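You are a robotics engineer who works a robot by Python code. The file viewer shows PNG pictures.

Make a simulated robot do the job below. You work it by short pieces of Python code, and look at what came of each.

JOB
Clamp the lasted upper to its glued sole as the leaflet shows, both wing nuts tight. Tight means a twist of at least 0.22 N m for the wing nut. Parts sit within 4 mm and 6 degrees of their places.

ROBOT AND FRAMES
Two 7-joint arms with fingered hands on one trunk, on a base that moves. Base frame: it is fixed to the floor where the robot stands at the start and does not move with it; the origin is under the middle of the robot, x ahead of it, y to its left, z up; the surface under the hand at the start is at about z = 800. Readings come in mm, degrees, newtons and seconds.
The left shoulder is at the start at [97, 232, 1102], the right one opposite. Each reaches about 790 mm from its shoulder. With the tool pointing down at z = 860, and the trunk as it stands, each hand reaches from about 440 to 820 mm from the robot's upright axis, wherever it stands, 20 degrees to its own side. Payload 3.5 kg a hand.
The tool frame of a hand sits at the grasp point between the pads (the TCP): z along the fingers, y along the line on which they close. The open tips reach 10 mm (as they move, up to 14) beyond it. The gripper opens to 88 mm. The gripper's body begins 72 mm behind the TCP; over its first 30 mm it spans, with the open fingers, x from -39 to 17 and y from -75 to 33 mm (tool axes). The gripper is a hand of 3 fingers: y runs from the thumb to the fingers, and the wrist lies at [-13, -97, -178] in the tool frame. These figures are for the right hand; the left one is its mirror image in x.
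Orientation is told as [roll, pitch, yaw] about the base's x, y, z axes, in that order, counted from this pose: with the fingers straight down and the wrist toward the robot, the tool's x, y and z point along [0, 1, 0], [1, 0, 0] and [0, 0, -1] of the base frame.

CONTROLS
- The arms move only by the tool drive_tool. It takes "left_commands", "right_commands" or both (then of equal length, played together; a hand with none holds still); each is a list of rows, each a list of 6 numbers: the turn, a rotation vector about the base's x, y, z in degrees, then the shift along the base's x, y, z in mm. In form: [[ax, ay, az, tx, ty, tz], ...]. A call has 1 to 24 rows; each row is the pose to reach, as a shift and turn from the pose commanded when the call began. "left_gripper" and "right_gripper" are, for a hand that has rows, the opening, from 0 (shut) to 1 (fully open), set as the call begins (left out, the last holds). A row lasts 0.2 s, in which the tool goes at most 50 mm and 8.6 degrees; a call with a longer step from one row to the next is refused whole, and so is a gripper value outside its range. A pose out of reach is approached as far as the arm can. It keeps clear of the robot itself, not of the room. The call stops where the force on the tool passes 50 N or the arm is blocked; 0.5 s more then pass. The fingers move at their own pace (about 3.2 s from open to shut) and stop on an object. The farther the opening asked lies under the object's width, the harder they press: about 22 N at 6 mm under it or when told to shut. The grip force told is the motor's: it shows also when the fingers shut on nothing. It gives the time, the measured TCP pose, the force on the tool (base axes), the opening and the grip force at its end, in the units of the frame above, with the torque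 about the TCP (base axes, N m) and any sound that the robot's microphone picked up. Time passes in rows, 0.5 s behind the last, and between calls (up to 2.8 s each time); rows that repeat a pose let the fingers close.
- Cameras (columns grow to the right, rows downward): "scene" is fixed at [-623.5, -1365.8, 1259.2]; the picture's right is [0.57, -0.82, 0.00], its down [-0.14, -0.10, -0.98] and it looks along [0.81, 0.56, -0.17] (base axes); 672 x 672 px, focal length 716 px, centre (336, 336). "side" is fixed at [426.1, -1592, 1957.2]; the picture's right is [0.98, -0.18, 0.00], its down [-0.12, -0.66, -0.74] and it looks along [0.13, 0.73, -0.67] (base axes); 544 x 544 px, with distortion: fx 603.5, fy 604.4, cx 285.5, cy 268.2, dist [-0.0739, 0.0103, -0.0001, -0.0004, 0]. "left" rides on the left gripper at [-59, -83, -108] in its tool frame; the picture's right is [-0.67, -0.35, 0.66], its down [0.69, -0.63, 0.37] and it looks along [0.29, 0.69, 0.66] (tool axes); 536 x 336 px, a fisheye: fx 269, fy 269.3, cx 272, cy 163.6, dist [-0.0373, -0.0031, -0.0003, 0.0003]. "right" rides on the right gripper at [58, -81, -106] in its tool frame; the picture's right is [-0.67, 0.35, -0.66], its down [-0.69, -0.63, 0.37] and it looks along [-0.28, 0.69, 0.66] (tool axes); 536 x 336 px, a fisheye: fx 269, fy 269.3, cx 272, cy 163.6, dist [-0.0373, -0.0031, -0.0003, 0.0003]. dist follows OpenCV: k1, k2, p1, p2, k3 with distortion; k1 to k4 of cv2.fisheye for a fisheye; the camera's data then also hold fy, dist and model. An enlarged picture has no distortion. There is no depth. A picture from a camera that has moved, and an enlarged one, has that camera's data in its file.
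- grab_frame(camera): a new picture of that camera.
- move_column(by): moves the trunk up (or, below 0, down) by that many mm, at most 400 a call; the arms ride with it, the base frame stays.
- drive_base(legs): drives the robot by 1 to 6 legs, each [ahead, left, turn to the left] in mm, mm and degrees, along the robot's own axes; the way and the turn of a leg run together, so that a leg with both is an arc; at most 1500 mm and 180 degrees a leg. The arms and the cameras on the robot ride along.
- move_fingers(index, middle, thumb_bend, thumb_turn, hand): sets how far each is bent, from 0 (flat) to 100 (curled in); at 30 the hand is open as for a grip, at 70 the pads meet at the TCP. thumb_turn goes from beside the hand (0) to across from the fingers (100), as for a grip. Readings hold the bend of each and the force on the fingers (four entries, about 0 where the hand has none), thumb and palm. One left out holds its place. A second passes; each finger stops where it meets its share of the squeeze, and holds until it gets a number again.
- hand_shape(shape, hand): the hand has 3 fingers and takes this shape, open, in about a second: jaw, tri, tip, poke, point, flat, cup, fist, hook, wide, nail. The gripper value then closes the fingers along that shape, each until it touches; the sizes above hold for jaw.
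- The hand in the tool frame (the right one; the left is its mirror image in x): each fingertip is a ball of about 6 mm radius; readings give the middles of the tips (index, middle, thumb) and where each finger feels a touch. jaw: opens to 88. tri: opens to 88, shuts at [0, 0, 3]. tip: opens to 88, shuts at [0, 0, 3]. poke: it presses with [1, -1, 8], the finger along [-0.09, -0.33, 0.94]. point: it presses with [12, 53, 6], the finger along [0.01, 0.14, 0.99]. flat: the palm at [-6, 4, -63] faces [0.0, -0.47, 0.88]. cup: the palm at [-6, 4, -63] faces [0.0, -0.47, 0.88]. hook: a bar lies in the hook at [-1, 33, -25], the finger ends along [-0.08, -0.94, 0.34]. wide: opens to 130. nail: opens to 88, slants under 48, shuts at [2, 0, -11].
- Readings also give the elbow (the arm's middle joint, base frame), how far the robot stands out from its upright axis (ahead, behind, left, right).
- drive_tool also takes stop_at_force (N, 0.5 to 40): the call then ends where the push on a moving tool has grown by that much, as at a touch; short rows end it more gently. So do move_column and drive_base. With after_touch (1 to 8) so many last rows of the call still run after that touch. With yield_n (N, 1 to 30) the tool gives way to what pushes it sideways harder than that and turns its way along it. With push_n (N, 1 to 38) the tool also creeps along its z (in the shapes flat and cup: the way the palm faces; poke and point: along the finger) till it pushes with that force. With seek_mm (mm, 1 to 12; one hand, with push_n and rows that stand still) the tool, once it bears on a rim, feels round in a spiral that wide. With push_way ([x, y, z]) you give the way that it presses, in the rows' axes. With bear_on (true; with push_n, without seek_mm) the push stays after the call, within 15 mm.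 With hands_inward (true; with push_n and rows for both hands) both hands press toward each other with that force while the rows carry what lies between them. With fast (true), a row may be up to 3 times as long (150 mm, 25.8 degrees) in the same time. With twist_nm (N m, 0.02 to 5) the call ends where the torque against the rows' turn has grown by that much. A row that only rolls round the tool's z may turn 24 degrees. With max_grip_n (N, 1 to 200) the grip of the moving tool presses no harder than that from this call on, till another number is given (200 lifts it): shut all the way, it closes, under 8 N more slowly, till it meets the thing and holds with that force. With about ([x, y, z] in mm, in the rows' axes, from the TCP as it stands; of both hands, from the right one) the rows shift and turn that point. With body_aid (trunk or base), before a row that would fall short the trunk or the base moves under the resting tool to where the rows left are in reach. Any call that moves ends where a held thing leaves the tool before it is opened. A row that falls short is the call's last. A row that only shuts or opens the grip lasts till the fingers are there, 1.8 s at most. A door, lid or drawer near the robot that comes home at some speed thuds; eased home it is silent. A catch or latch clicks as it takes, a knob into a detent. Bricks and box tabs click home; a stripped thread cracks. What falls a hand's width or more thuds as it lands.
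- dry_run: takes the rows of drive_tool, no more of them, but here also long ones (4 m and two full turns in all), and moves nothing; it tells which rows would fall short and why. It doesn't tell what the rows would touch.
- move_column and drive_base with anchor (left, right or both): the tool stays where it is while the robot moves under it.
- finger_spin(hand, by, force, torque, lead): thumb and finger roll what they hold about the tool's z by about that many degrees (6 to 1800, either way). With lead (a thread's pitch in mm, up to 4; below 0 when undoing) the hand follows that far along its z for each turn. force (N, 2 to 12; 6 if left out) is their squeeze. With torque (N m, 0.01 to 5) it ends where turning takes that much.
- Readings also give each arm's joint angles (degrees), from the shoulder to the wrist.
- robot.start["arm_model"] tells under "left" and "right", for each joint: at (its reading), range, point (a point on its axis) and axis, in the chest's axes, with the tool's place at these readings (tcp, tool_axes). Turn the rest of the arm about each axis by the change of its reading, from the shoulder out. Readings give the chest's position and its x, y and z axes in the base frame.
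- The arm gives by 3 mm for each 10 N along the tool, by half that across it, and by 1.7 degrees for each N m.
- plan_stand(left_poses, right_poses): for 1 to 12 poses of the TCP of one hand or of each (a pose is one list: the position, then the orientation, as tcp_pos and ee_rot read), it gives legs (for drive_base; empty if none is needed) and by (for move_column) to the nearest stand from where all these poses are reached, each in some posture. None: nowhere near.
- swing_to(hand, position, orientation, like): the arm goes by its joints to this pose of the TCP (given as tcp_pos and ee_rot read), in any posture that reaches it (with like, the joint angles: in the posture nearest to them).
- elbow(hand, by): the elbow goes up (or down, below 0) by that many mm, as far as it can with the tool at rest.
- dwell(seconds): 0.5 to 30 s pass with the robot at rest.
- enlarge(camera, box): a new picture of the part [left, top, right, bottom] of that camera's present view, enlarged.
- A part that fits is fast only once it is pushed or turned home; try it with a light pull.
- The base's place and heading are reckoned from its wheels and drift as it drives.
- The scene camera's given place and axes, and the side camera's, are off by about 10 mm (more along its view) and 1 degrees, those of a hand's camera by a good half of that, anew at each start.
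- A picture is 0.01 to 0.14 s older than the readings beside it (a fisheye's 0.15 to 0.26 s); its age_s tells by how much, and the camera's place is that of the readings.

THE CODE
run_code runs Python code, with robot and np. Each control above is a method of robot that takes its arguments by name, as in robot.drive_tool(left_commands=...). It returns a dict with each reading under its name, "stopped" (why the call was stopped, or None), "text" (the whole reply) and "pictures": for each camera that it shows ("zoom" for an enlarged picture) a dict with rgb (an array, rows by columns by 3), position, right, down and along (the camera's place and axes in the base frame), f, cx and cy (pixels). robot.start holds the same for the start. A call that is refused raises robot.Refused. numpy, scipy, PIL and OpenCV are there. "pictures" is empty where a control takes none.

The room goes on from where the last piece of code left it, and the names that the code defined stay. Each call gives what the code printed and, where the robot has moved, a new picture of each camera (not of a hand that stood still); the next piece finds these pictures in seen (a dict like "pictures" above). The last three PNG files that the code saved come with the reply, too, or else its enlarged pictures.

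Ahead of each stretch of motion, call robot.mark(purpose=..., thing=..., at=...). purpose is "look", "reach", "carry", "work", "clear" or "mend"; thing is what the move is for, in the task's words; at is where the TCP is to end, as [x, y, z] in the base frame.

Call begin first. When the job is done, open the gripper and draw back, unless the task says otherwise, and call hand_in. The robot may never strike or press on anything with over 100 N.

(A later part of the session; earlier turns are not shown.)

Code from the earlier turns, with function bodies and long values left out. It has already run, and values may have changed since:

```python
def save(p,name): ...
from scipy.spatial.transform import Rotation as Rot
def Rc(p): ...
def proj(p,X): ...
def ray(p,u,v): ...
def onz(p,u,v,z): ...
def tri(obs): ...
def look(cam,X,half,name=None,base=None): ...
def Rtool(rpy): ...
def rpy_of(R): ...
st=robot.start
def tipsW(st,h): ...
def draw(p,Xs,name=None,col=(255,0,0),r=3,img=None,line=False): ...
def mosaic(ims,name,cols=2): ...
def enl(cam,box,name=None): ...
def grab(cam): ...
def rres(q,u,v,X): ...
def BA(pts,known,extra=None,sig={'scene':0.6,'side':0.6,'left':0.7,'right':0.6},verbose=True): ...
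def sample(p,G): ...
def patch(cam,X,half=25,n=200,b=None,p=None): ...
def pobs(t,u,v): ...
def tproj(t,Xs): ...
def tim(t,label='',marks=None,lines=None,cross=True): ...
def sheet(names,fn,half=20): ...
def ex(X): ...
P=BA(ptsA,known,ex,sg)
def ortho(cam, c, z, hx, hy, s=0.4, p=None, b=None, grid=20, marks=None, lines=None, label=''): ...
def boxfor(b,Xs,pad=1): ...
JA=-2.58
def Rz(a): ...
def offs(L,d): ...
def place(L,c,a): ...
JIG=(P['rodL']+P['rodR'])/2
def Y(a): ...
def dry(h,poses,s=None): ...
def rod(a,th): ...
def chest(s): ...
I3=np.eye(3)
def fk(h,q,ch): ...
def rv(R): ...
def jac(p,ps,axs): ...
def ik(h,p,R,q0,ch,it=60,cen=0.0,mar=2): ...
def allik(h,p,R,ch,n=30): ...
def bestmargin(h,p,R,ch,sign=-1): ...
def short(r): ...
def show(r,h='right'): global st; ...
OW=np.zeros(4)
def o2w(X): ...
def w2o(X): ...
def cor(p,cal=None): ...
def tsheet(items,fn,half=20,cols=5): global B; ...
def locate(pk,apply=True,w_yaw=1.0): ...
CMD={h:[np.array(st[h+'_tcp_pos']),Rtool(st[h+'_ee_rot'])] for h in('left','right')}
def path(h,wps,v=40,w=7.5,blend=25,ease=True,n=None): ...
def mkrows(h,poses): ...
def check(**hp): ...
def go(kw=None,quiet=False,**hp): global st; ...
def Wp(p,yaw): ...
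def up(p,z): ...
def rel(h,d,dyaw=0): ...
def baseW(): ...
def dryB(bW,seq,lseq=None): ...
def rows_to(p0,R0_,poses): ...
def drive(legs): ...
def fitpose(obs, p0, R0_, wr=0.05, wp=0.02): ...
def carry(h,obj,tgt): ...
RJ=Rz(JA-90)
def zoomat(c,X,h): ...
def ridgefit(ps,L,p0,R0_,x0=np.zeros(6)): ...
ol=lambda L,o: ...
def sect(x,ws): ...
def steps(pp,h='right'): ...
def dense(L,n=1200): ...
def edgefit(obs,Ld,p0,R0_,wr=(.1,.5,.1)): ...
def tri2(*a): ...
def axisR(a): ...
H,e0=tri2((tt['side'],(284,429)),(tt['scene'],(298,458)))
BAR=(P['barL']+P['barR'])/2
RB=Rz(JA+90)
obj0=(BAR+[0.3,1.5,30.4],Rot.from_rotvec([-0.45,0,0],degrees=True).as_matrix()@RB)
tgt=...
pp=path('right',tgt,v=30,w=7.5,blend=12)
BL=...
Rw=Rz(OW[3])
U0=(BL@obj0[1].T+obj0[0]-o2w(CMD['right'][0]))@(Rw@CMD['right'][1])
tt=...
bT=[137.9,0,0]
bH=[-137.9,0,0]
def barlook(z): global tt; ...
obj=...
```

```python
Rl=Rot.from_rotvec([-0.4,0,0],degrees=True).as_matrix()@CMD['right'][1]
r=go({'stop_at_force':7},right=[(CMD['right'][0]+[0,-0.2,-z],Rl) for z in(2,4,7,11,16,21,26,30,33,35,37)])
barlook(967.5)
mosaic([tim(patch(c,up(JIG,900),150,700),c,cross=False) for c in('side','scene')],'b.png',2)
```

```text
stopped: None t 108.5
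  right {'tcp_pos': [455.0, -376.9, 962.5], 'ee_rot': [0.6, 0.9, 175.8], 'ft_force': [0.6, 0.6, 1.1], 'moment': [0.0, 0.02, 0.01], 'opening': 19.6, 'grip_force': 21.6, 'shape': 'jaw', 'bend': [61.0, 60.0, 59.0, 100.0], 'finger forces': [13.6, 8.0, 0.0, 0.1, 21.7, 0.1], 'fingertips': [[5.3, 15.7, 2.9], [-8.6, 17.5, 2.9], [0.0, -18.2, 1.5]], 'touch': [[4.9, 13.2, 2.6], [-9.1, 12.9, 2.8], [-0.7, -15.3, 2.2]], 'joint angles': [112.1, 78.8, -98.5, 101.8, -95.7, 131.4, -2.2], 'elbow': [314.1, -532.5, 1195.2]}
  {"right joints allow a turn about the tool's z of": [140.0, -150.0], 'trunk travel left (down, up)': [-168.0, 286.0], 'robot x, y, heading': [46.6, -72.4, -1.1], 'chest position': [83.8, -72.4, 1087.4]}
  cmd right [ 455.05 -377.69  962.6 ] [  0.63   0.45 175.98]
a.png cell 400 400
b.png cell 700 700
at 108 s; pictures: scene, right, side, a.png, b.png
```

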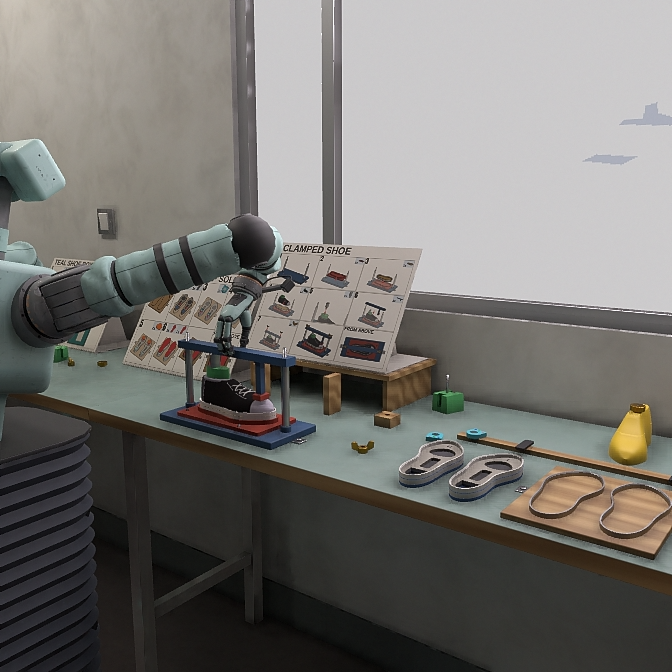

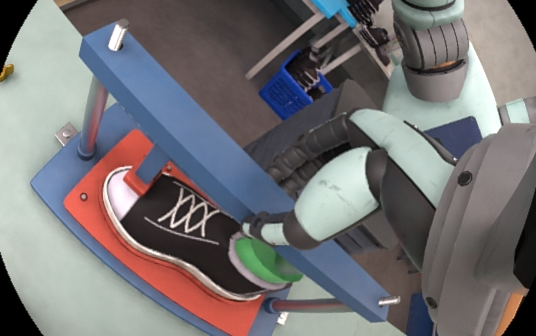

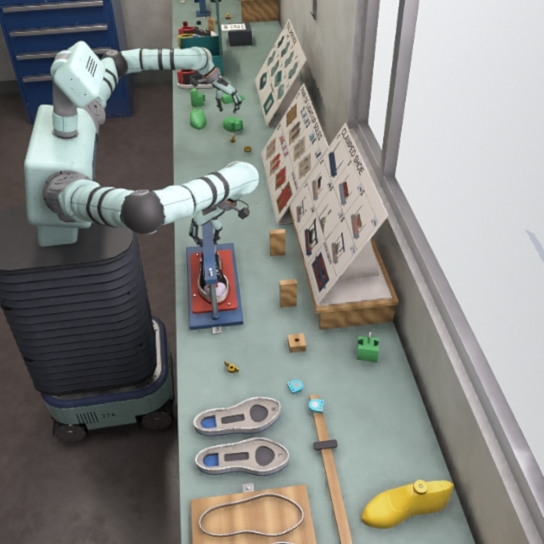

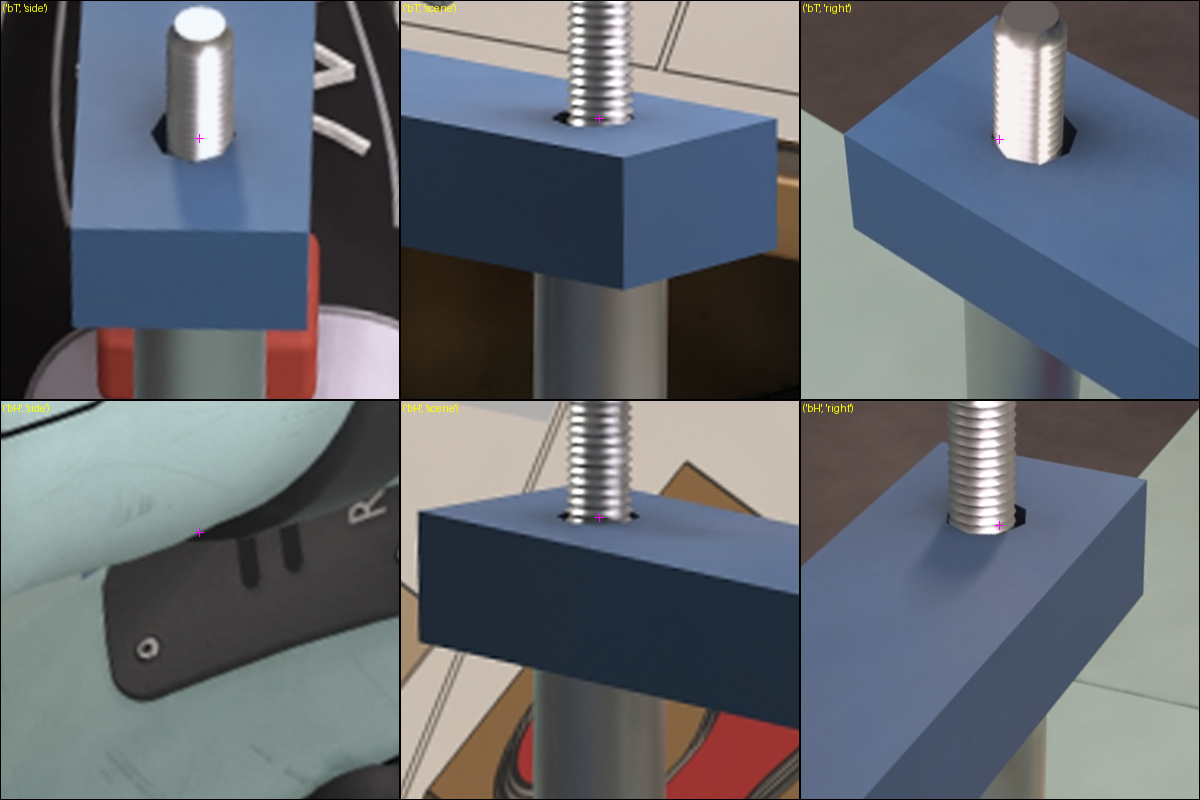

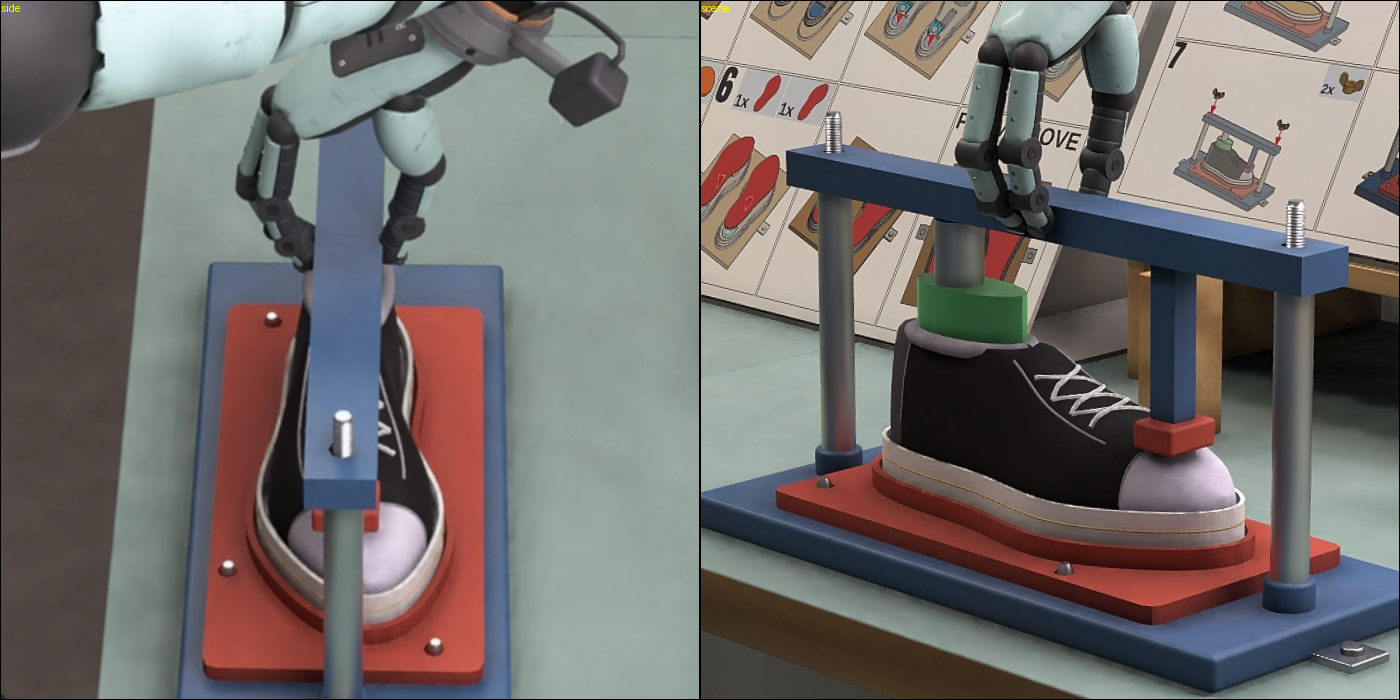

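```python
ims=[ortho('side',P['nutR'],822,30,30,0.15,grid=10),ortho('right',P['nutR'],822,30,30,0.15,grid=10),tim(patch('scene',P['nutR'],30,400)),ortho('side',P['nutL'],822,30,30,0.15,grid=10),ortho('left',P['nutL'],822,30,30,0.15,grid=10),tim(patch('left',P['nutL'],30,400))]
mosaic(ims,'a.png',3)
def dryW(h,seq):
    t=robot.dry_run(**{h+'_commands':mkrows(h,[Wp(p,y) for p,y in seq])})['text'];return t.split('\n')[0][:170]
RL=up(P['rodL'],995);RR=up(P['rodR'],995);NR=P['nutR'];NL=P['nutL']
for y0 in [-52,-142,-232]:
    print('R pick',y0,dryW('right',[([460,-375,1030],-183),([465,-560,1030],(y0-183)/2),(up(NR,900),y0),(up(NR,810),y0)]))
print('R turn',dryW('right',[([460,-375,1030],-183),(RR,-183)]+[(RR,y) for y in range(-160,21,-20)]))
print('R turn',dryW('right',[([460,-375,1030],-183),(RR,-183)]+[(RR,y) for y in range(-200,-421,-20)]))
def dry2(ls,rs):
    n=max(len(ls),len(rs));ls=ls+[ls[-1]]*(n-len(ls));rs=rs+[rs[-1]]*(n-len(rs))
    t=robot.dry_run(left_commands=mkrows('left',[Wp(p,y) for p,y in ls]),right_commands=mkrows('right',[Wp(p,y) for p,y in rs]))['text'];return [l[:170] for l in t.split('\n') if 'fingertips' not in l]
for y0 in [90,60,30,0]:
    print('L',y0,dry2([([560,200,1020],-10),(RL+[0,0,30],y0/2),(RL,y0)]+[(RL,y) for y in range(y0-30,-211,-30)],[([465,-560,1030],-140),(up(NR,900),-100)]))
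```

```text
a.png cell 400 400
R pick -52 every row is in reach
R pick -142 every row is in reach
R pick -232 right hand would fall short: row 4 (row 4: the arm is stretched; short by 56.0 mm and 1.0 degrees; the last pose is in reach with the trunk moved by -150.0 mm; with body_
R turn every row is in reach
R turn right hand would fall short: row 12, 13, 14 (row 12: joint 2, 7 at its end (1 is at the shoulder); short by 1.0 mm and 20.0 degrees; another posture of the arm reaches th
L 90 ["left hand would fall short: row 2, 3, 4, 5, 6, 12, 13 (row 2: the arm would meet the robot's body; short by 36.0 mm and 5.0 degrees; no clear posture reaches the last pos"]
L 60 ["left hand would fall short: row 2, 3, 4, 11, 12 (row 2: the arm would meet the robot's body; short by 15.0 mm and 1.0 degrees; no clear posture reaches the last pose from"]
L 30 ["left hand would fall short: row 3, 4, 10, 11 (row 3: the arm would meet the robot's body; short by 19.0 mm and 10.0 degrees; no clear posture reaches the last pose from h"]
L 0 ['left hand would fall short: row 9, 10 (row 9: joint 5 at its end (1 is at the shoulder); short by 2.0 mm and 14.0 degrees; no clear posture reaches the last pose from her']
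at 108 s; pictures: scene, side, a.png
```

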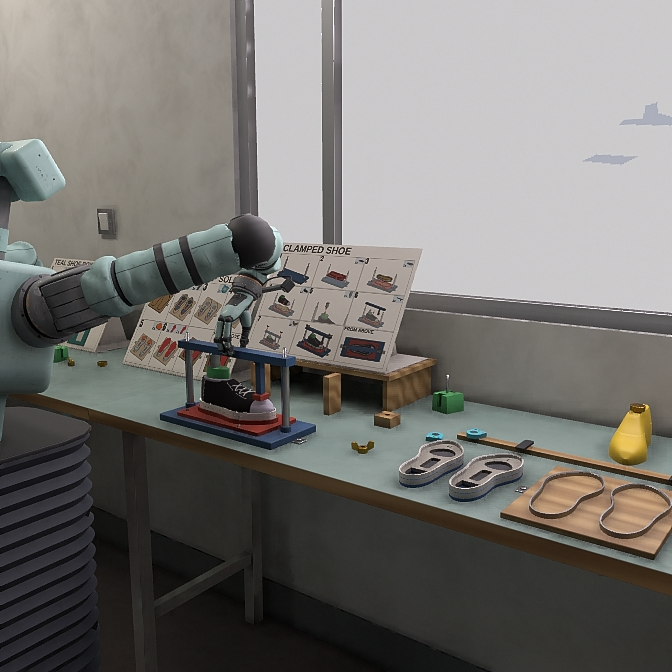

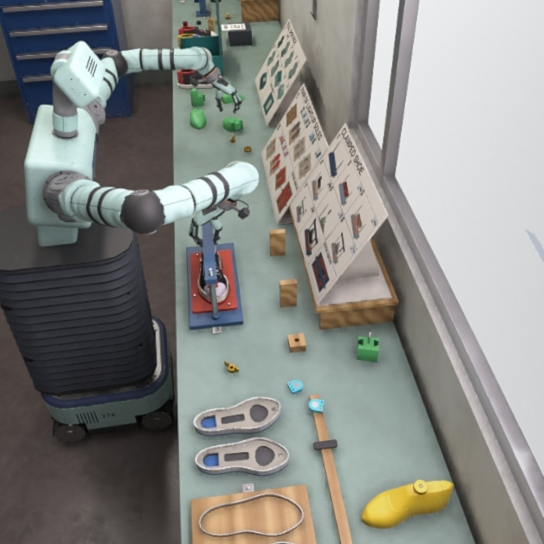

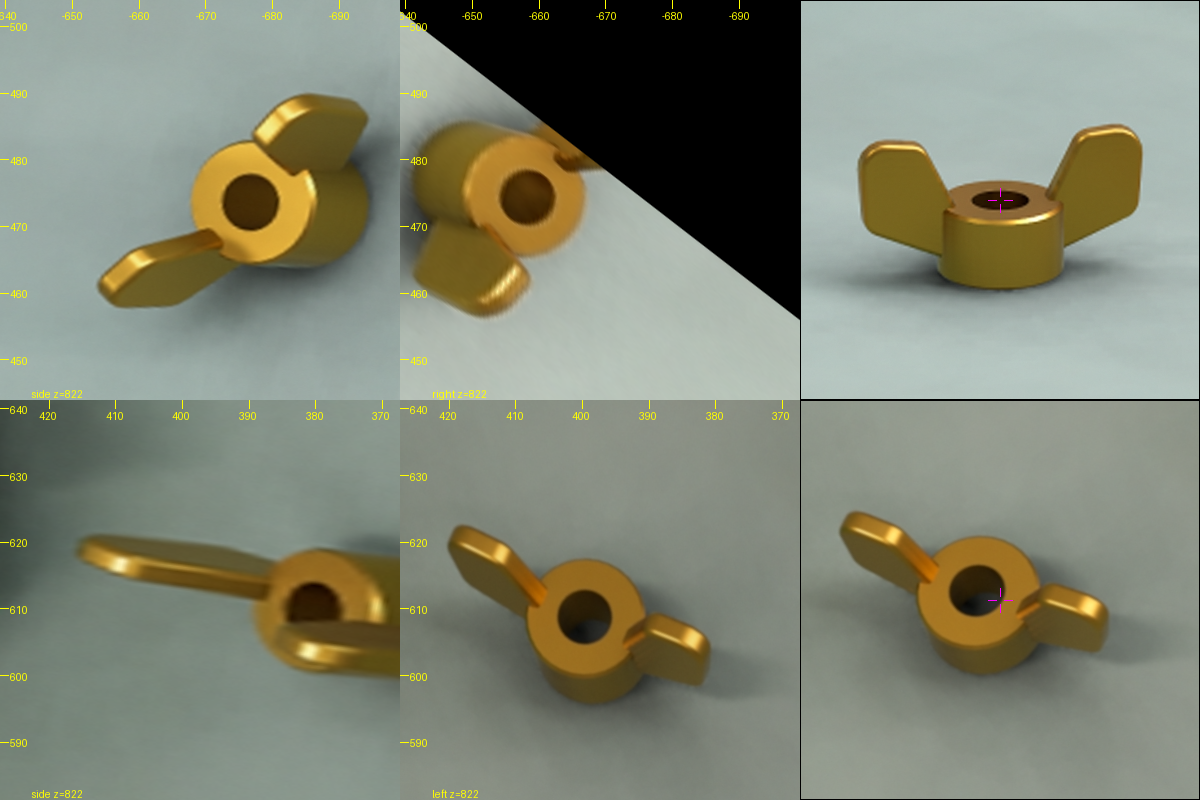

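```python
yR=-136;yL=-22.6
GR=NR+Y(yR)@[1.3,0,0];GLn=NL+Y(yL)@[-1.3,0,0]
robot.mark(purpose="clear",thing="clamp bar",at=list(CMD['right'][0]+[0,0,30]))
r=go({'right_gripper':0.45},right=[rel('right',[0,0,.7]),rel('right',[0,0,1]),rel('right',[0,0,1.3]),rel('right',[0,0,3]),rel('right',[0,0,12]),rel('right',[0,0,30])])
pp=path('right',[Wp([461,-410,1025],-176),Wp([468,-590,1025],-150),Wp(up(GR,940),yR),Wp(up(GR,842),yR)],v=40,blend=15)
pl=path('left',[Wp(up(GLn,842),yL)],n=len(pp))
print(steps(pp))
if not r['stopped'] and check(right=pp+[Wp(up(GR,809),yR)],left=pl+[Wp(up(GLn,809),yL)]):
    robot.mark(purpose="reach",thing="wing nuts",at=list(w2o(up(GR,811.5))))
    r=go({'right_gripper':0.38},right=pp,left=pl)
    tsheet([(n,c) for c in('side','scene','right') for n in('r0','r1','r2','nutR')]+[(n,c) for c in('side','scene','left') for n in('l0','l1','l2','nutL')],'a.png',cols=4);print(o2w(st['right_tcp_pos']),GR,o2w(st['left_tcp_pos']),GLn)
```

```text
stopped: None t 112.2
  right {'tcp_pos': [456.0, -377.5, 992.4], 'ee_rot': [0.6, 0.9, 175.8], 'ft_force': [0.7, 0.5, 0.0], 'moment': [0.0, -0.02, -0.03], 'opening': 38.4, 'grip_force': 0.0, 'shape': 'jaw', 'bend': [52.0, 52.0, 53.0, 100.0], 'finger forces': [0.0, 0.0, 0.0, 0.1, 0.0, 0.0], 'fingertips': [[4.5, 25.3, 3.6], [-9.4, 26.0, 3.6], [0.1, -25.9, 2.8]], 'joint angles': [116.4, 79.3, -99.2, 100.5, -97.2, 137.3, -5.9], 'elbow': [311.2, -532.9, 1208.9]}
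  {"right joints allow a turn about the tool's z of": [140.0, -200.0], 'trunk travel left (down, up)': [-168.0, 286.0], 'robot x, y, heading': [46.6, -72.4, -1.1], 'chest position': [83.9, -72.4, 1087.3]}
  cmd right [ 455.05 -377.69  992.6 ] [  0.63   0.45 175.98]
(np.float64(5.375534098091363), np.float64(37.24336658268816))
14 rows; every row is in reach
left fingertips at the last pose, as now bent (base frame): [[638.0, 374.0, 808.0], [643.0, 387.0, 808.0], [595.0, 398.0, 809.0]]
right fingertips at the last pose, as now bent (base frame): [[451.0, -698.0, 804.0], [441.0, -688.0, 804.0], [485.0, -659.0, 805.0]]
stopped: None t 115.9
  left {'tcp_pos': [619.5, 387.5, 843.6], 'ee_rot': [0.0, 0.0, -23.5], 'ft_force': [-0.3, 0.5, -0.6], 'moment': [0.01, -0.03, -0.01], 'opening': 34.9, 'grip_force': 0.3, 'shape': 'jaw', 'bend': [53.0, 53.0, 54.0, 100.0], 'finger forces': [0.0, 0.0, 0.0, 0.0, 0.1, 0.0], 'fingertips': [[-4.6, 24.2, 4.0], [9.3, 24.1, 4.4], [0.0, -24.5, 3.1]], 'joint angles': [44.2, 86.1, -38.7, 81.7, 117.3, -53.2, -8.2], 'elbow': [248.6, 446.0, 1068.3]}
  right {'tcp_pos': [465.6, -678.0, 842.4], 'ee_rot': [0.1, 0.3, -137.1], 'ft_force': [-0.1, 1.0, -0.4], 'moment': [-0.05, -0.01, 0.0], 'opening': 33.2, 'grip_force': 0.1, 'shape': 'jaw', 'bend': [54.0, 54.0, 55.0, 100.0], 'finger forces': [0.0, 0.0, 0.0, 0.0, 0.0, 0.1], 'fingertips': [[5.1, 23.0, 3.6], [-8.8, 22.9, 4.5], [-0.4, -22.8, 3.0]], 'joint angles': [101.8, 87.7, -120.7, 78.4, -121.5, 104.8, -69.7], 'elbow': [272.0, -571.6, 1161.4]}
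  {"left joints allow a turn about the tool's z of": [70.0, -120.0], "right joints allow a turn about the tool's z of": [80.0, -110.0], 'trunk travel left (down, up)': [-168.0, 286.0], 'robot x, y, heading': [46.6, -72.4, -1.1], 'chest position': [83.7, -72.9, 1087.4]}
  cmd right [ 466.55 -677.85  842.59] [   0.      0.   -136.93]
  cmd left [619.9  386.03 842.59] [  0.     0.   -23.53]
a.png cell 200 200
[ 473.99 -670.17  841.81] [ 474.94 -670.    812.49] [610.49 397.7  843.01] [610.92 396.24 812.47]
at 116 s; pictures: scene, right, left, side, a.png
```

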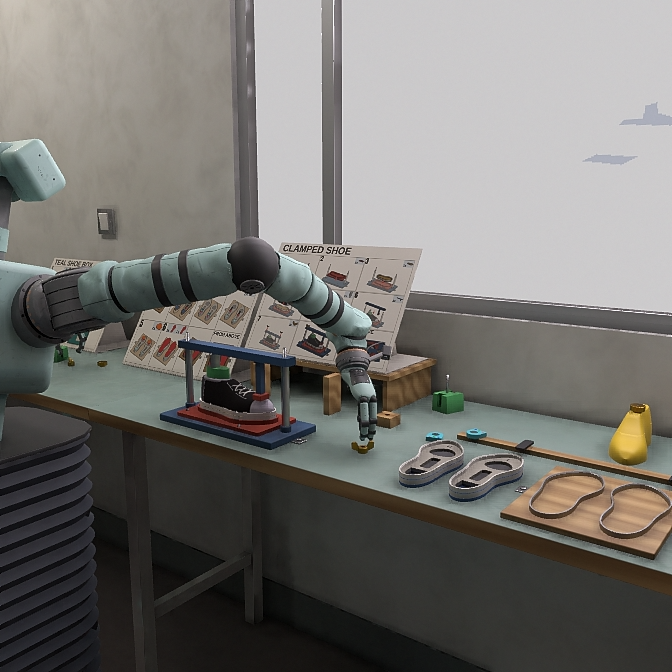

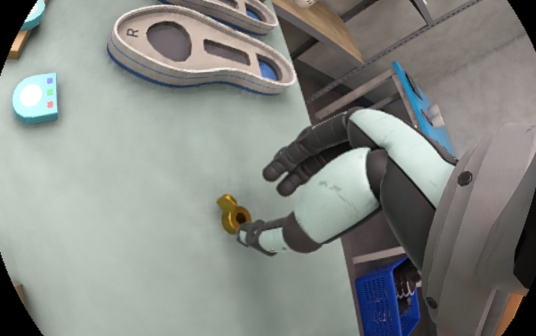

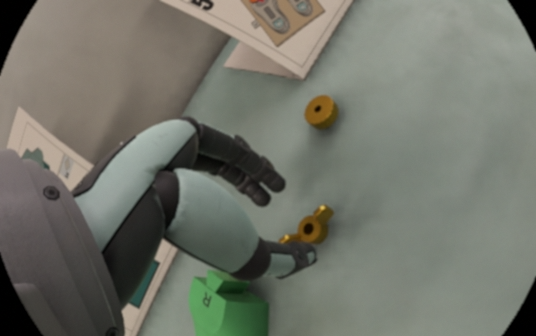

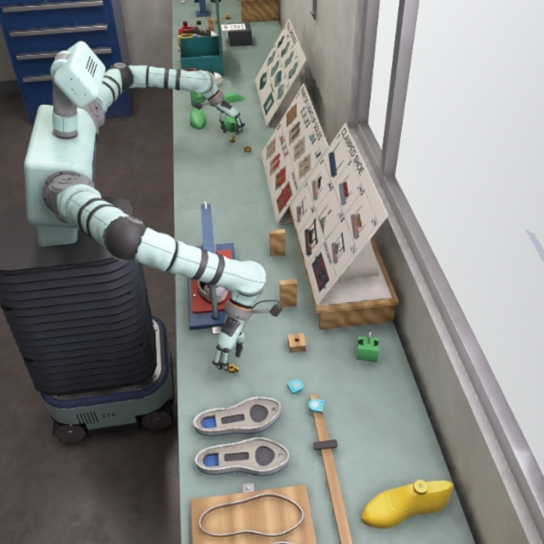

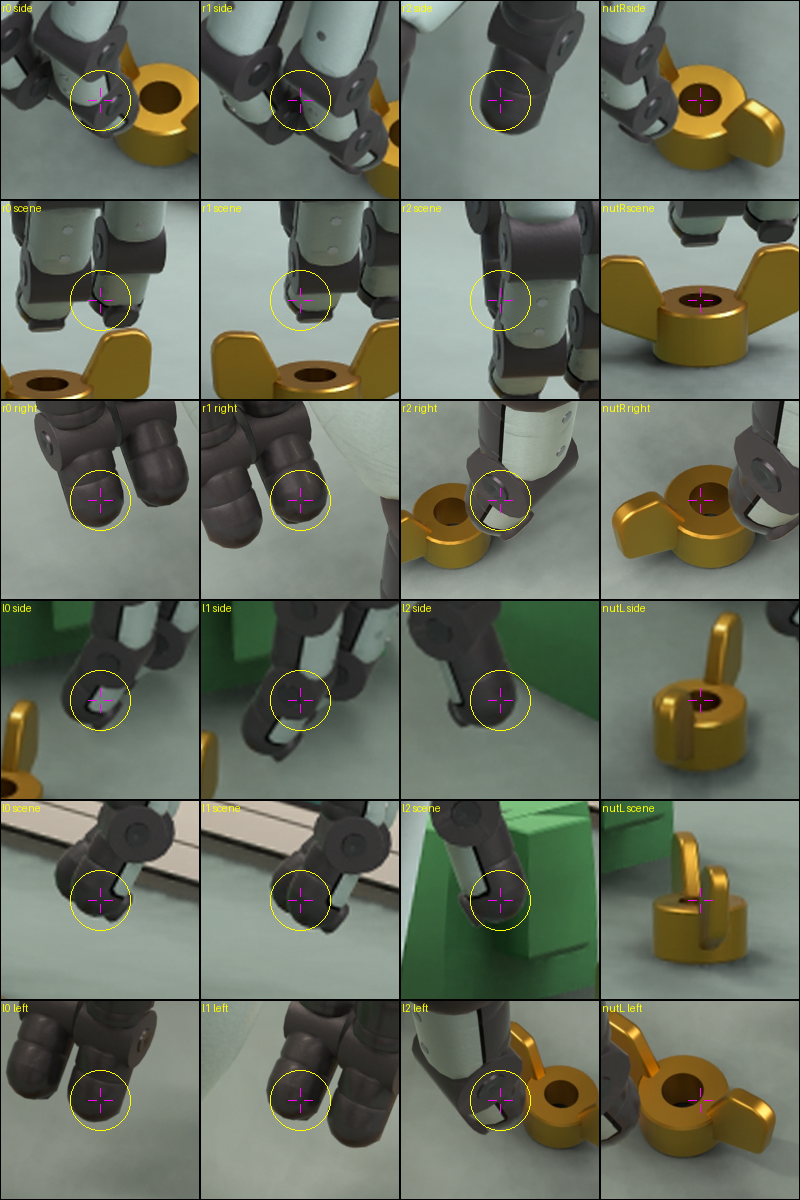

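```python
pp=path('right',[rel('right',[-1.3,1.5,-12]),rel('right',[-1.3,1.5,-30.8])],v=5,n=7,blend=0);pl=path('left',[rel('left',[2.6,1.3,-12]),rel('left',[2.6,1.3,-33.7])],v=5,n=7,blend=0)
r=go({'stop_at_force':3},right=pp,left=pl)
def nutlook(XR=None,XL=None,half=30,fn='a.png',n=400,dz=0):
    global tt
    tt={}
    for h,X in(('right',XR),('left',XL)):
        if X is not None:
            for c in('side','scene',h): tt[h,c]=patch(c,X,half,n)
    mosaic([tim(t,str(k)) for k,t in tt.items()],fn,3)
nutlook(NR,NL)
```

```text
stopped: None t 117.8
  left {'tcp_pos': [620.0, 388.9, 811.8], 'ee_rot': [0.0, 0.0, -23.7], 'ft_force': [-0.3, -0.3, -0.6], 'moment': [0.02, 0.01, 0.01], 'opening': 34.9, 'grip_force': 0.0, 'shape': 'jaw', 'bend': [53.0, 53.0, 54.0, 100.0], 'finger forces': [0.0, 0.0, 0.0, 0.1, 0.0, 0.0], 'fingertips': [[-4.6, 24.2, 4.0], [9.3, 24.1, 4.4], [0.0, -24.5, 3.1]], 'joint angles': [42.3, 82.6, -39.0, 79.1, 115.2, -50.5, -11.2], 'elbow': [251.9, 444.9, 1052.9]}
  right {'tcp_pos': [464.5, -675.8, 810.3], 'ee_rot': [0.1, 0.3, -137.1], 'ft_force': [0.1, -0.3, -0.1], 'moment': [-0.02, 0.0, 0.01], 'opening': 33.2, 'grip_force': 0.1, 'shape': 'jaw', 'bend': [54.0, 54.0, 55.0, 100.0], 'finger forces': [0.1, 0.0, 0.0, 0.0, 0.0, 0.0], 'fingertips': [[5.1, 23.0, 3.6], [-8.8, 22.9, 4.5], [-0.4, -22.8, 3.0]], 'joint angles': [96.5, 85.5, -119.2, 77.3, -119.3, 100.0, -65.8], 'elbow': [283.9, -569.3, 1148.3]}
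  {"left joints allow a turn about the tool's z of": [60.0, -130.0], "right joints allow a turn about the tool's z of": [70.0, -110.0], 'trunk travel left (down, up)': [-168.0, 286.0], 'robot x, y, heading': [46.6, -72.4, -1.1], 'chest position': [83.7, -72.9, 1087.4]}
  cmd right [ 465.25 -676.35  811.79] [   0.      0.   -136.93]
  cmd left [622.5  387.33 808.89] [  0.     0.   -23.53]
a.png cell 400 400
at 118 s; pictures: scene, right, left, side, a.png
```

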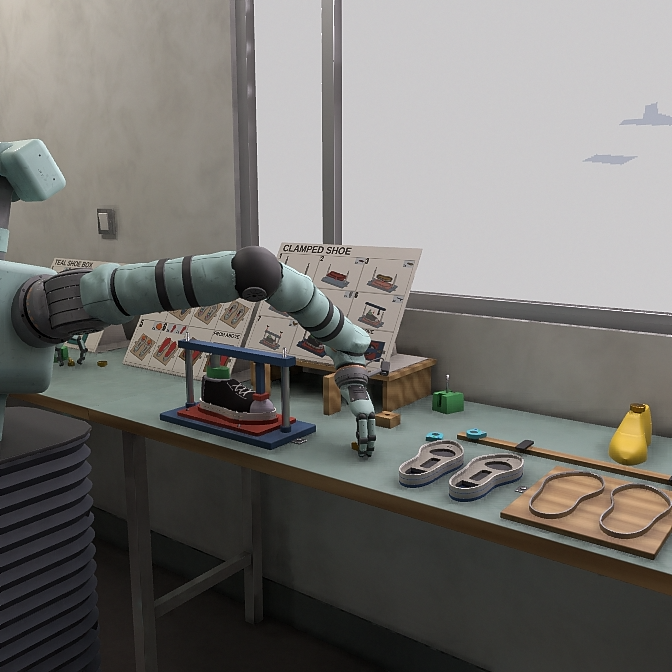

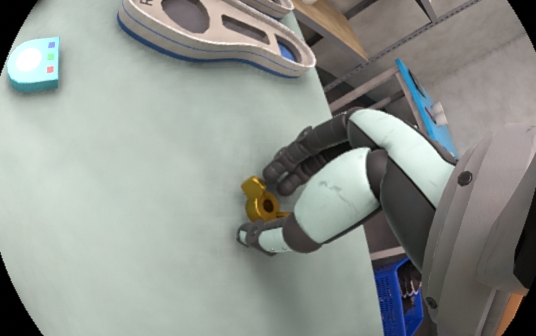

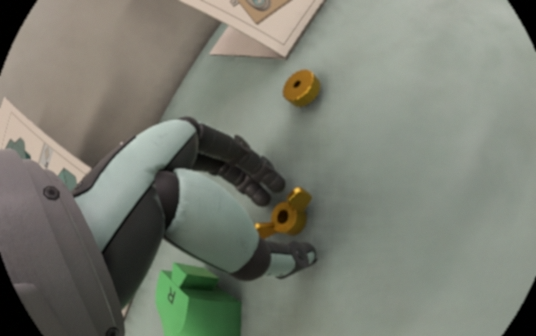

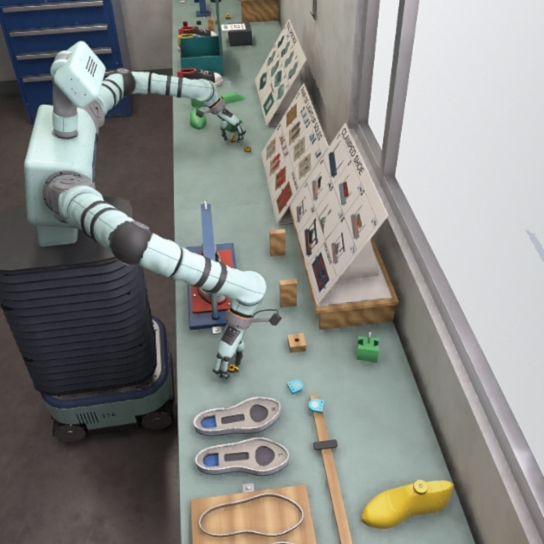

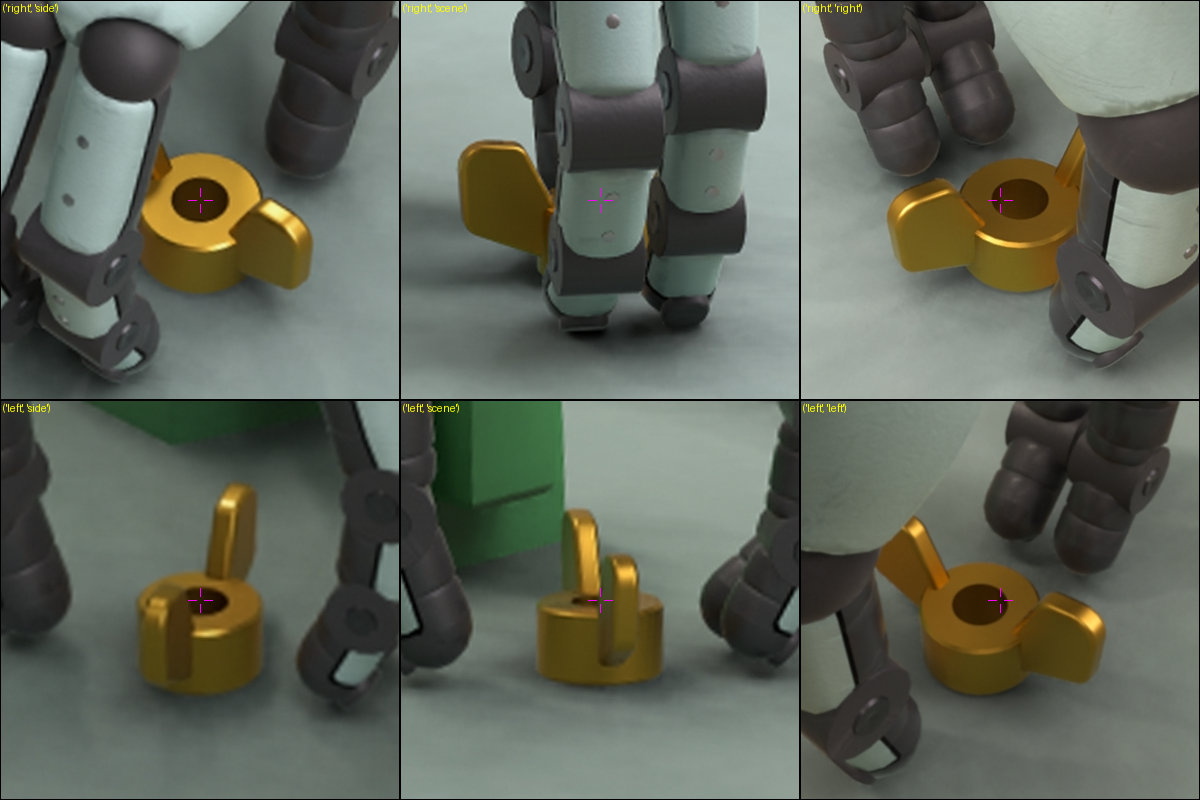

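```python
pr=rel('right',[0,0,0.5]);pl_=rel('left',[1.2,-0.5,-1.3])
r=go({'right_gripper':0.0,'left_gripper':0.0,'max_grip_n':10},right=[pr]*6,left=[pl_]*6)
nutlook(NR,NL)
if min(st['right_grip_force'],st['left_grip_force'])>7:
    robot.mark(purpose="carry",thing="wing nuts",at=list(w2o(up(P['rodR'],995))))
    r=go(right=path('right',[rel('right',[0,0,30])],v=12),left=path('left',[rel('left',[0,0,30])],v=12))
    nutlook(NR+[0,0,30],NL+[0,0,30],fn='b.png')
```

```text
stopped: None t 119.5
  left {'tcp_pos': [622.0, 389.1, 808.9], 'ee_rot': [0.0, 0.0, -23.7], 'ft_force': [-0.5, 0.0, -0.4], 'mean force': [-0.18, -0.16, 0.48], 'moment': [-0.01, 0.01, -0.02], 'opening': 10.2, 'grip_force': 9.2, 'shape': 'jaw', 'bend': [66.0, 65.0, 65.0, 100.0], 'finger forces': [5.9, 3.6, 0.0, 0.0, 8.8, 0.1], 'fingertips': [[-5.0, 10.6, 2.1], [10.2, 11.3, 2.9], [0.6, -12.5, 1.6]], 'touch': [[-3.0, 7.0, 2.7], [8.9, 6.7, 2.9], [1.3, -9.2, 3.0]], 'joint angles': [42.6, 82.2, -39.1, 78.6, 115.1, -50.7, -11.3], 'elbow': [254.5, 443.5, 1049.4]}
  right {'tcp_pos': [464.4, -676.0, 810.5], 'ee_rot': [0.1, 0.3, -137.1], 'ft_force': [-0.3, -0.4, 0.4], 'mean force': [0.09, 0.2, 0.53], 'moment': [0.0, 0.01, -0.03], 'opening': 8.6, 'grip_force': 10.0, 'shape': 'jaw', 'bend': [66.0, 65.0, 64.0, 100.0], 'finger forces': [6.5, 4.3, 0.1, 0.0, 9.1, 0.1], 'fingertips': [[4.5, 9.7, 4.3], [-9.4, 10.4, 4.1], [-0.2, -12.7, 2.6]], 'touch': [[3.1, 6.9, 3.7], [-8.1, 7.9, 4.1], [-1.8, -8.6, 3.3]], 'joint angles': [96.5, 85.5, -119.2, 77.3, -119.3, 100.0, -65.9], 'elbow': [283.9, -569.3, 1148.3]}
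  {"left joints allow a turn about the tool's z of": [60.0, -130.0], "right joints allow a turn about the tool's z of": [70.0, -110.0], 'trunk travel left (down, up)': [-168.0, 286.0], 'robot x, y, heading': [46.6, -72.4, -1.1], 'chest position': [84.2, -72.2, 1086.9]}
  cmd right [ 465.25 -676.35  812.29] [   0.      0.   -136.93]
  cmd left [623.7  386.83 807.59] [  0.     0.   -23.53]
a.png cell 400 400
stopped: None t 120.6
  left {'tcp_pos': [620.1, 390.9, 841.7], 'ee_rot': [0.0, 0.0, -23.7], 'ft_force': [0.7, -0.3, -0.2], 'moment': [-0.01, 0.0, 0.01], 'opening': 10.0, 'grip_force': 9.9, 'shape': 'jaw', 'bend': [66.0, 65.0, 65.0, 100.0], 'finger forces': [5.7, 3.8, 0.1, 0.0, 8.8, 0.0], 'fingertips': [[-4.5, 11.4, 2.5], [10.2, 11.3, 2.9], [0.5, -13.2, 2.7]], 'touch': [[-3.0, 6.2, 3.2], [8.0, 7.1, 3.1], [2.0, -8.7, 3.2]], 'joint angles': [44.1, 85.0, -38.2, 80.3, 117.0, -53.8, -8.8], 'elbow': [249.8, 446.7, 1064.2]}
  right {'tcp_pos': [463.7, -676.0, 840.1], 'ee_rot': [0.1, 0.3, -136.9], 'ft_force': [-0.2, -0.5, -0.3], 'moment': [-0.01, 0.02, -0.02], 'opening': 8.0, 'grip_force': 9.8, 'shape': 'jaw', 'bend': [66.0, 65.0, 65.0, 100.0], 'finger forces': [6.4, 4.2, 0.0, 0.1, 9.3, 0.1], 'fingertips': [[4.5, 9.7, 4.3], [-8.8, 10.4, 4.4], [-0.2, -12.7, 2.6]], 'touch': [[3.5, 7.2, 4.6], [-8.5, 6.6, 4.4], [-0.4, -9.1, 3.0]], 'joint angles': [101.5, 87.9, -120.3, 79.1, -121.8, 104.8, -69.2], 'elbow': [272.2, -568.7, 1162.5]}
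  {"left joints allow a turn about the tool's z of": [60.0, -130.0], "right joints allow a turn about the tool's z of": [80.0, -110.0], 'trunk travel left (down, up)': [-168.0, 286.0], 'robot x, y, heading': [46.6, -72.4, -1.1], 'chest position': [84.2, -72.2, 1086.9]}
  cmd right [ 465.25 -676.35  842.29] [   0.      0.   -136.93]
  cmd left [623.7  386.83 837.59] [  0.     0.   -23.53]
b.png cell 400 400
at 121 s; pictures: scene, right, left, side, a.png, b.png
```

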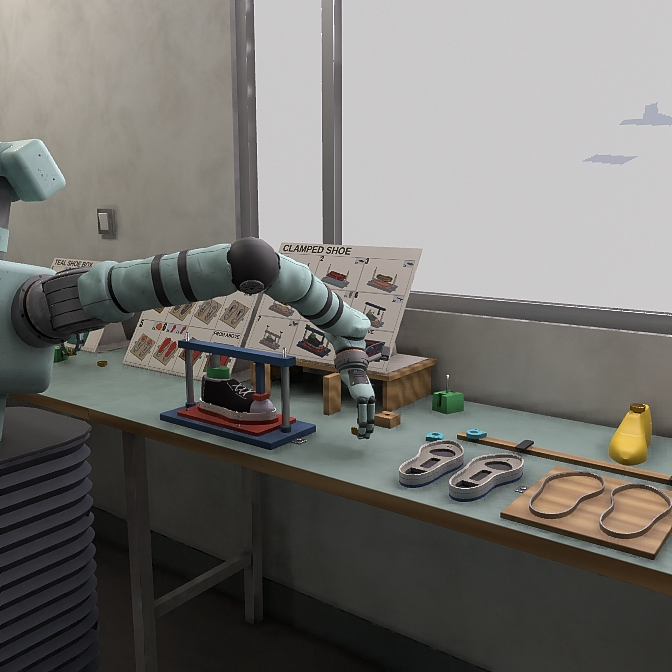

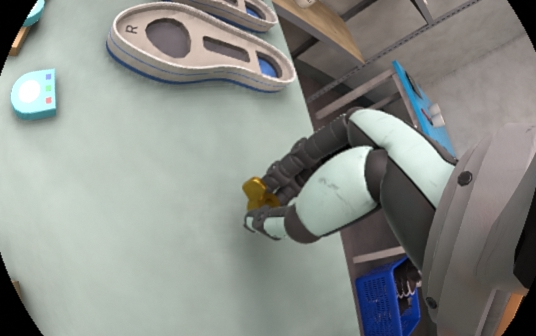

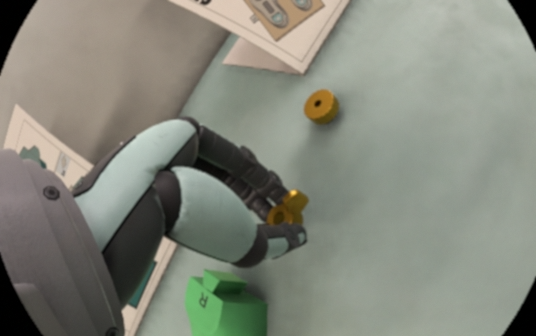

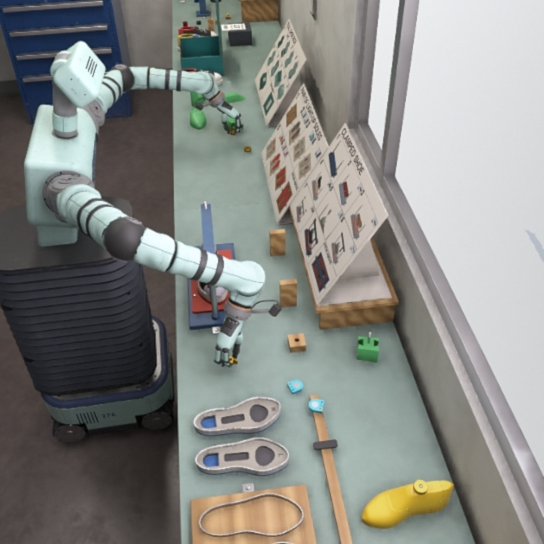

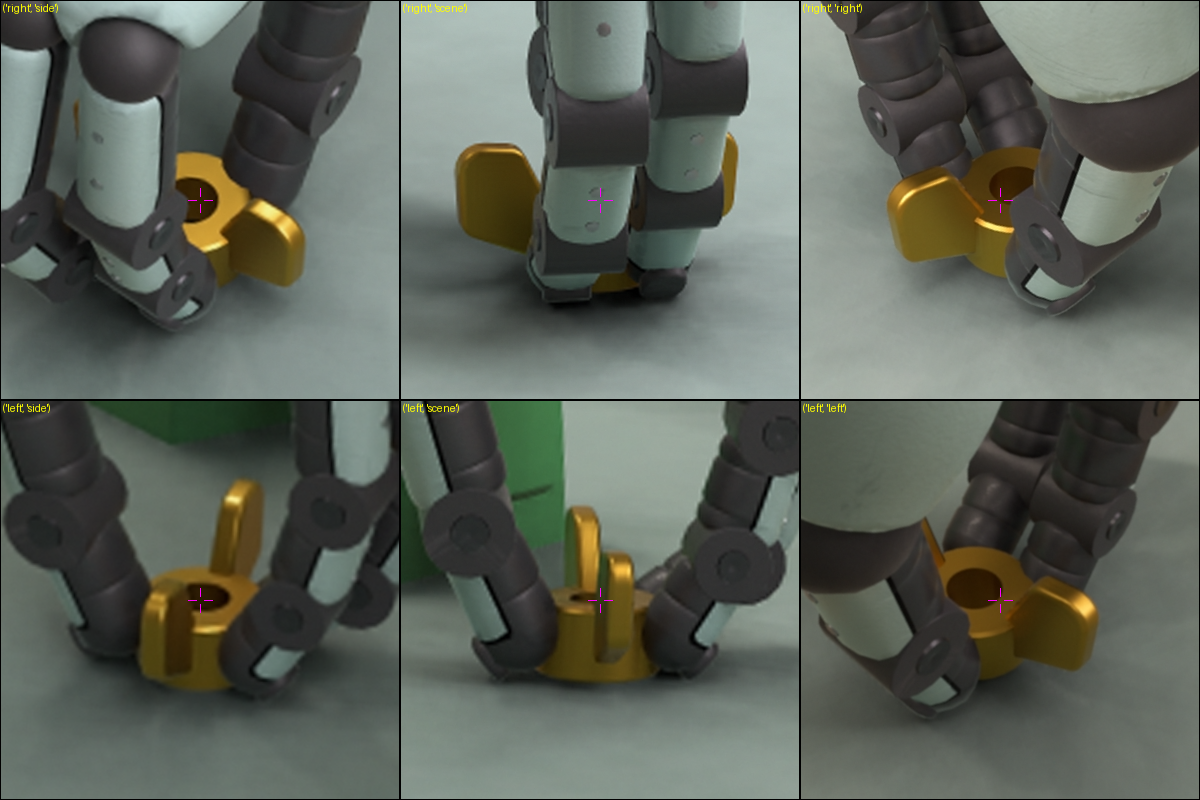

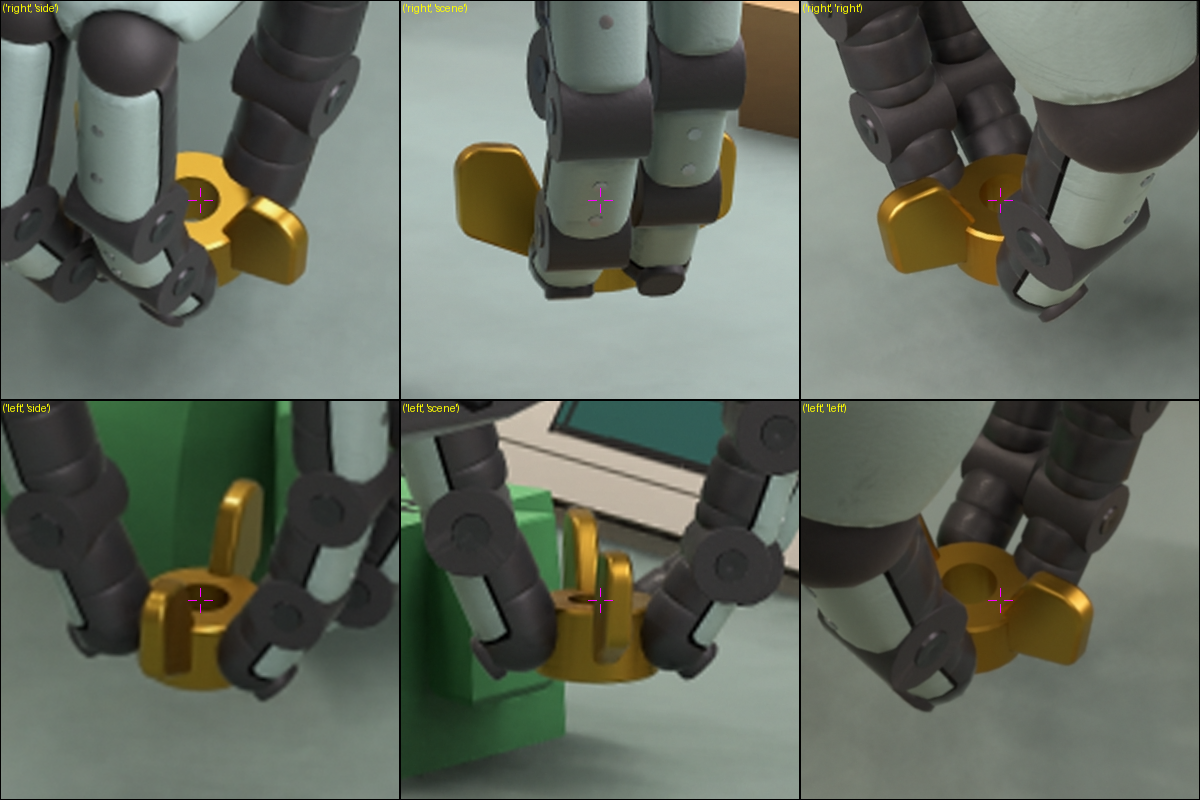

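```python
objR=(NR+[-1,0,30-11.2],I3)
tgt=[carry('right',objR,o) for o in [([468,-620,985],Rz(55)),(up(P['rodR'],1015),Rz(100)),(up(P['rodR'],994),Rz(111))]]
pp=path('right',tgt,v=35,blend=12);print(steps(pp),rpy_of(pp[-1][1]))
if check(right=pp):
    robot.mark(purpose="carry",thing="toe-end wing nut",at=list(w2o(up(P['rodR'],995))))
    r=go(right=pp)
    nutlook(up(P['rodR'],995),half=25,n=500)
```

```text
(np.float64(7.399999999999869), np.float64(21.73301742771811)) [  0.     0.   -25.93]
16 rows; every row is in reach
right fingertips at the last pose, as now bent (base frame): [[458.0, -509.0, 1000.0], [452.0, -522.0, 1000.0], [436.0, -503.0, 1001.0]]
stopped: None t 124.3
  right {'tcp_pos': [446.8, -509.0, 1005.1], 'ee_rot': [0.1, 0.1, -25.8], 'ft_force': [0.4, -1.0, -0.3], 'moment': [0.01, -0.01, -0.02], 'opening': 7.9, 'grip_force': 10.5, 'shape': 'jaw', 'bend': [66.0, 65.0, 65.0, 100.0], 'finger forces': [6.5, 4.3, 0.0, 0.0, 9.2, 0.1], 'fingertips': [[4.5, 9.7, 4.3], [-8.8, 10.4, 4.4], [-0.2, -12.7, 2.6]], 'touch': [[1.7, 5.9, 4.8], [-6.9, 7.3, 4.2], [-1.4, -9.1, 3.4]], 'joint angles': [140.3, 126.5, -115.7, 132.8, -135.4, 92.2, -148.5], 'elbow': [94.3, -603.5, 1140.3]}
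  {"right joints allow a turn about the tool's z of": [320.0, -20.0], 'trunk travel left (down, up)': [-168.0, 286.0], 'robot x, y, heading': [46.6, -72.4, -1.1], 'chest position': [83.7, -72.2, 1087.5]}
  cmd right [ 447.76 -509.74 1005.  ] [  0.     0.   -25.93]
a.png cell 500 500
at 124 s; pictures: scene, right, side, a.png
```

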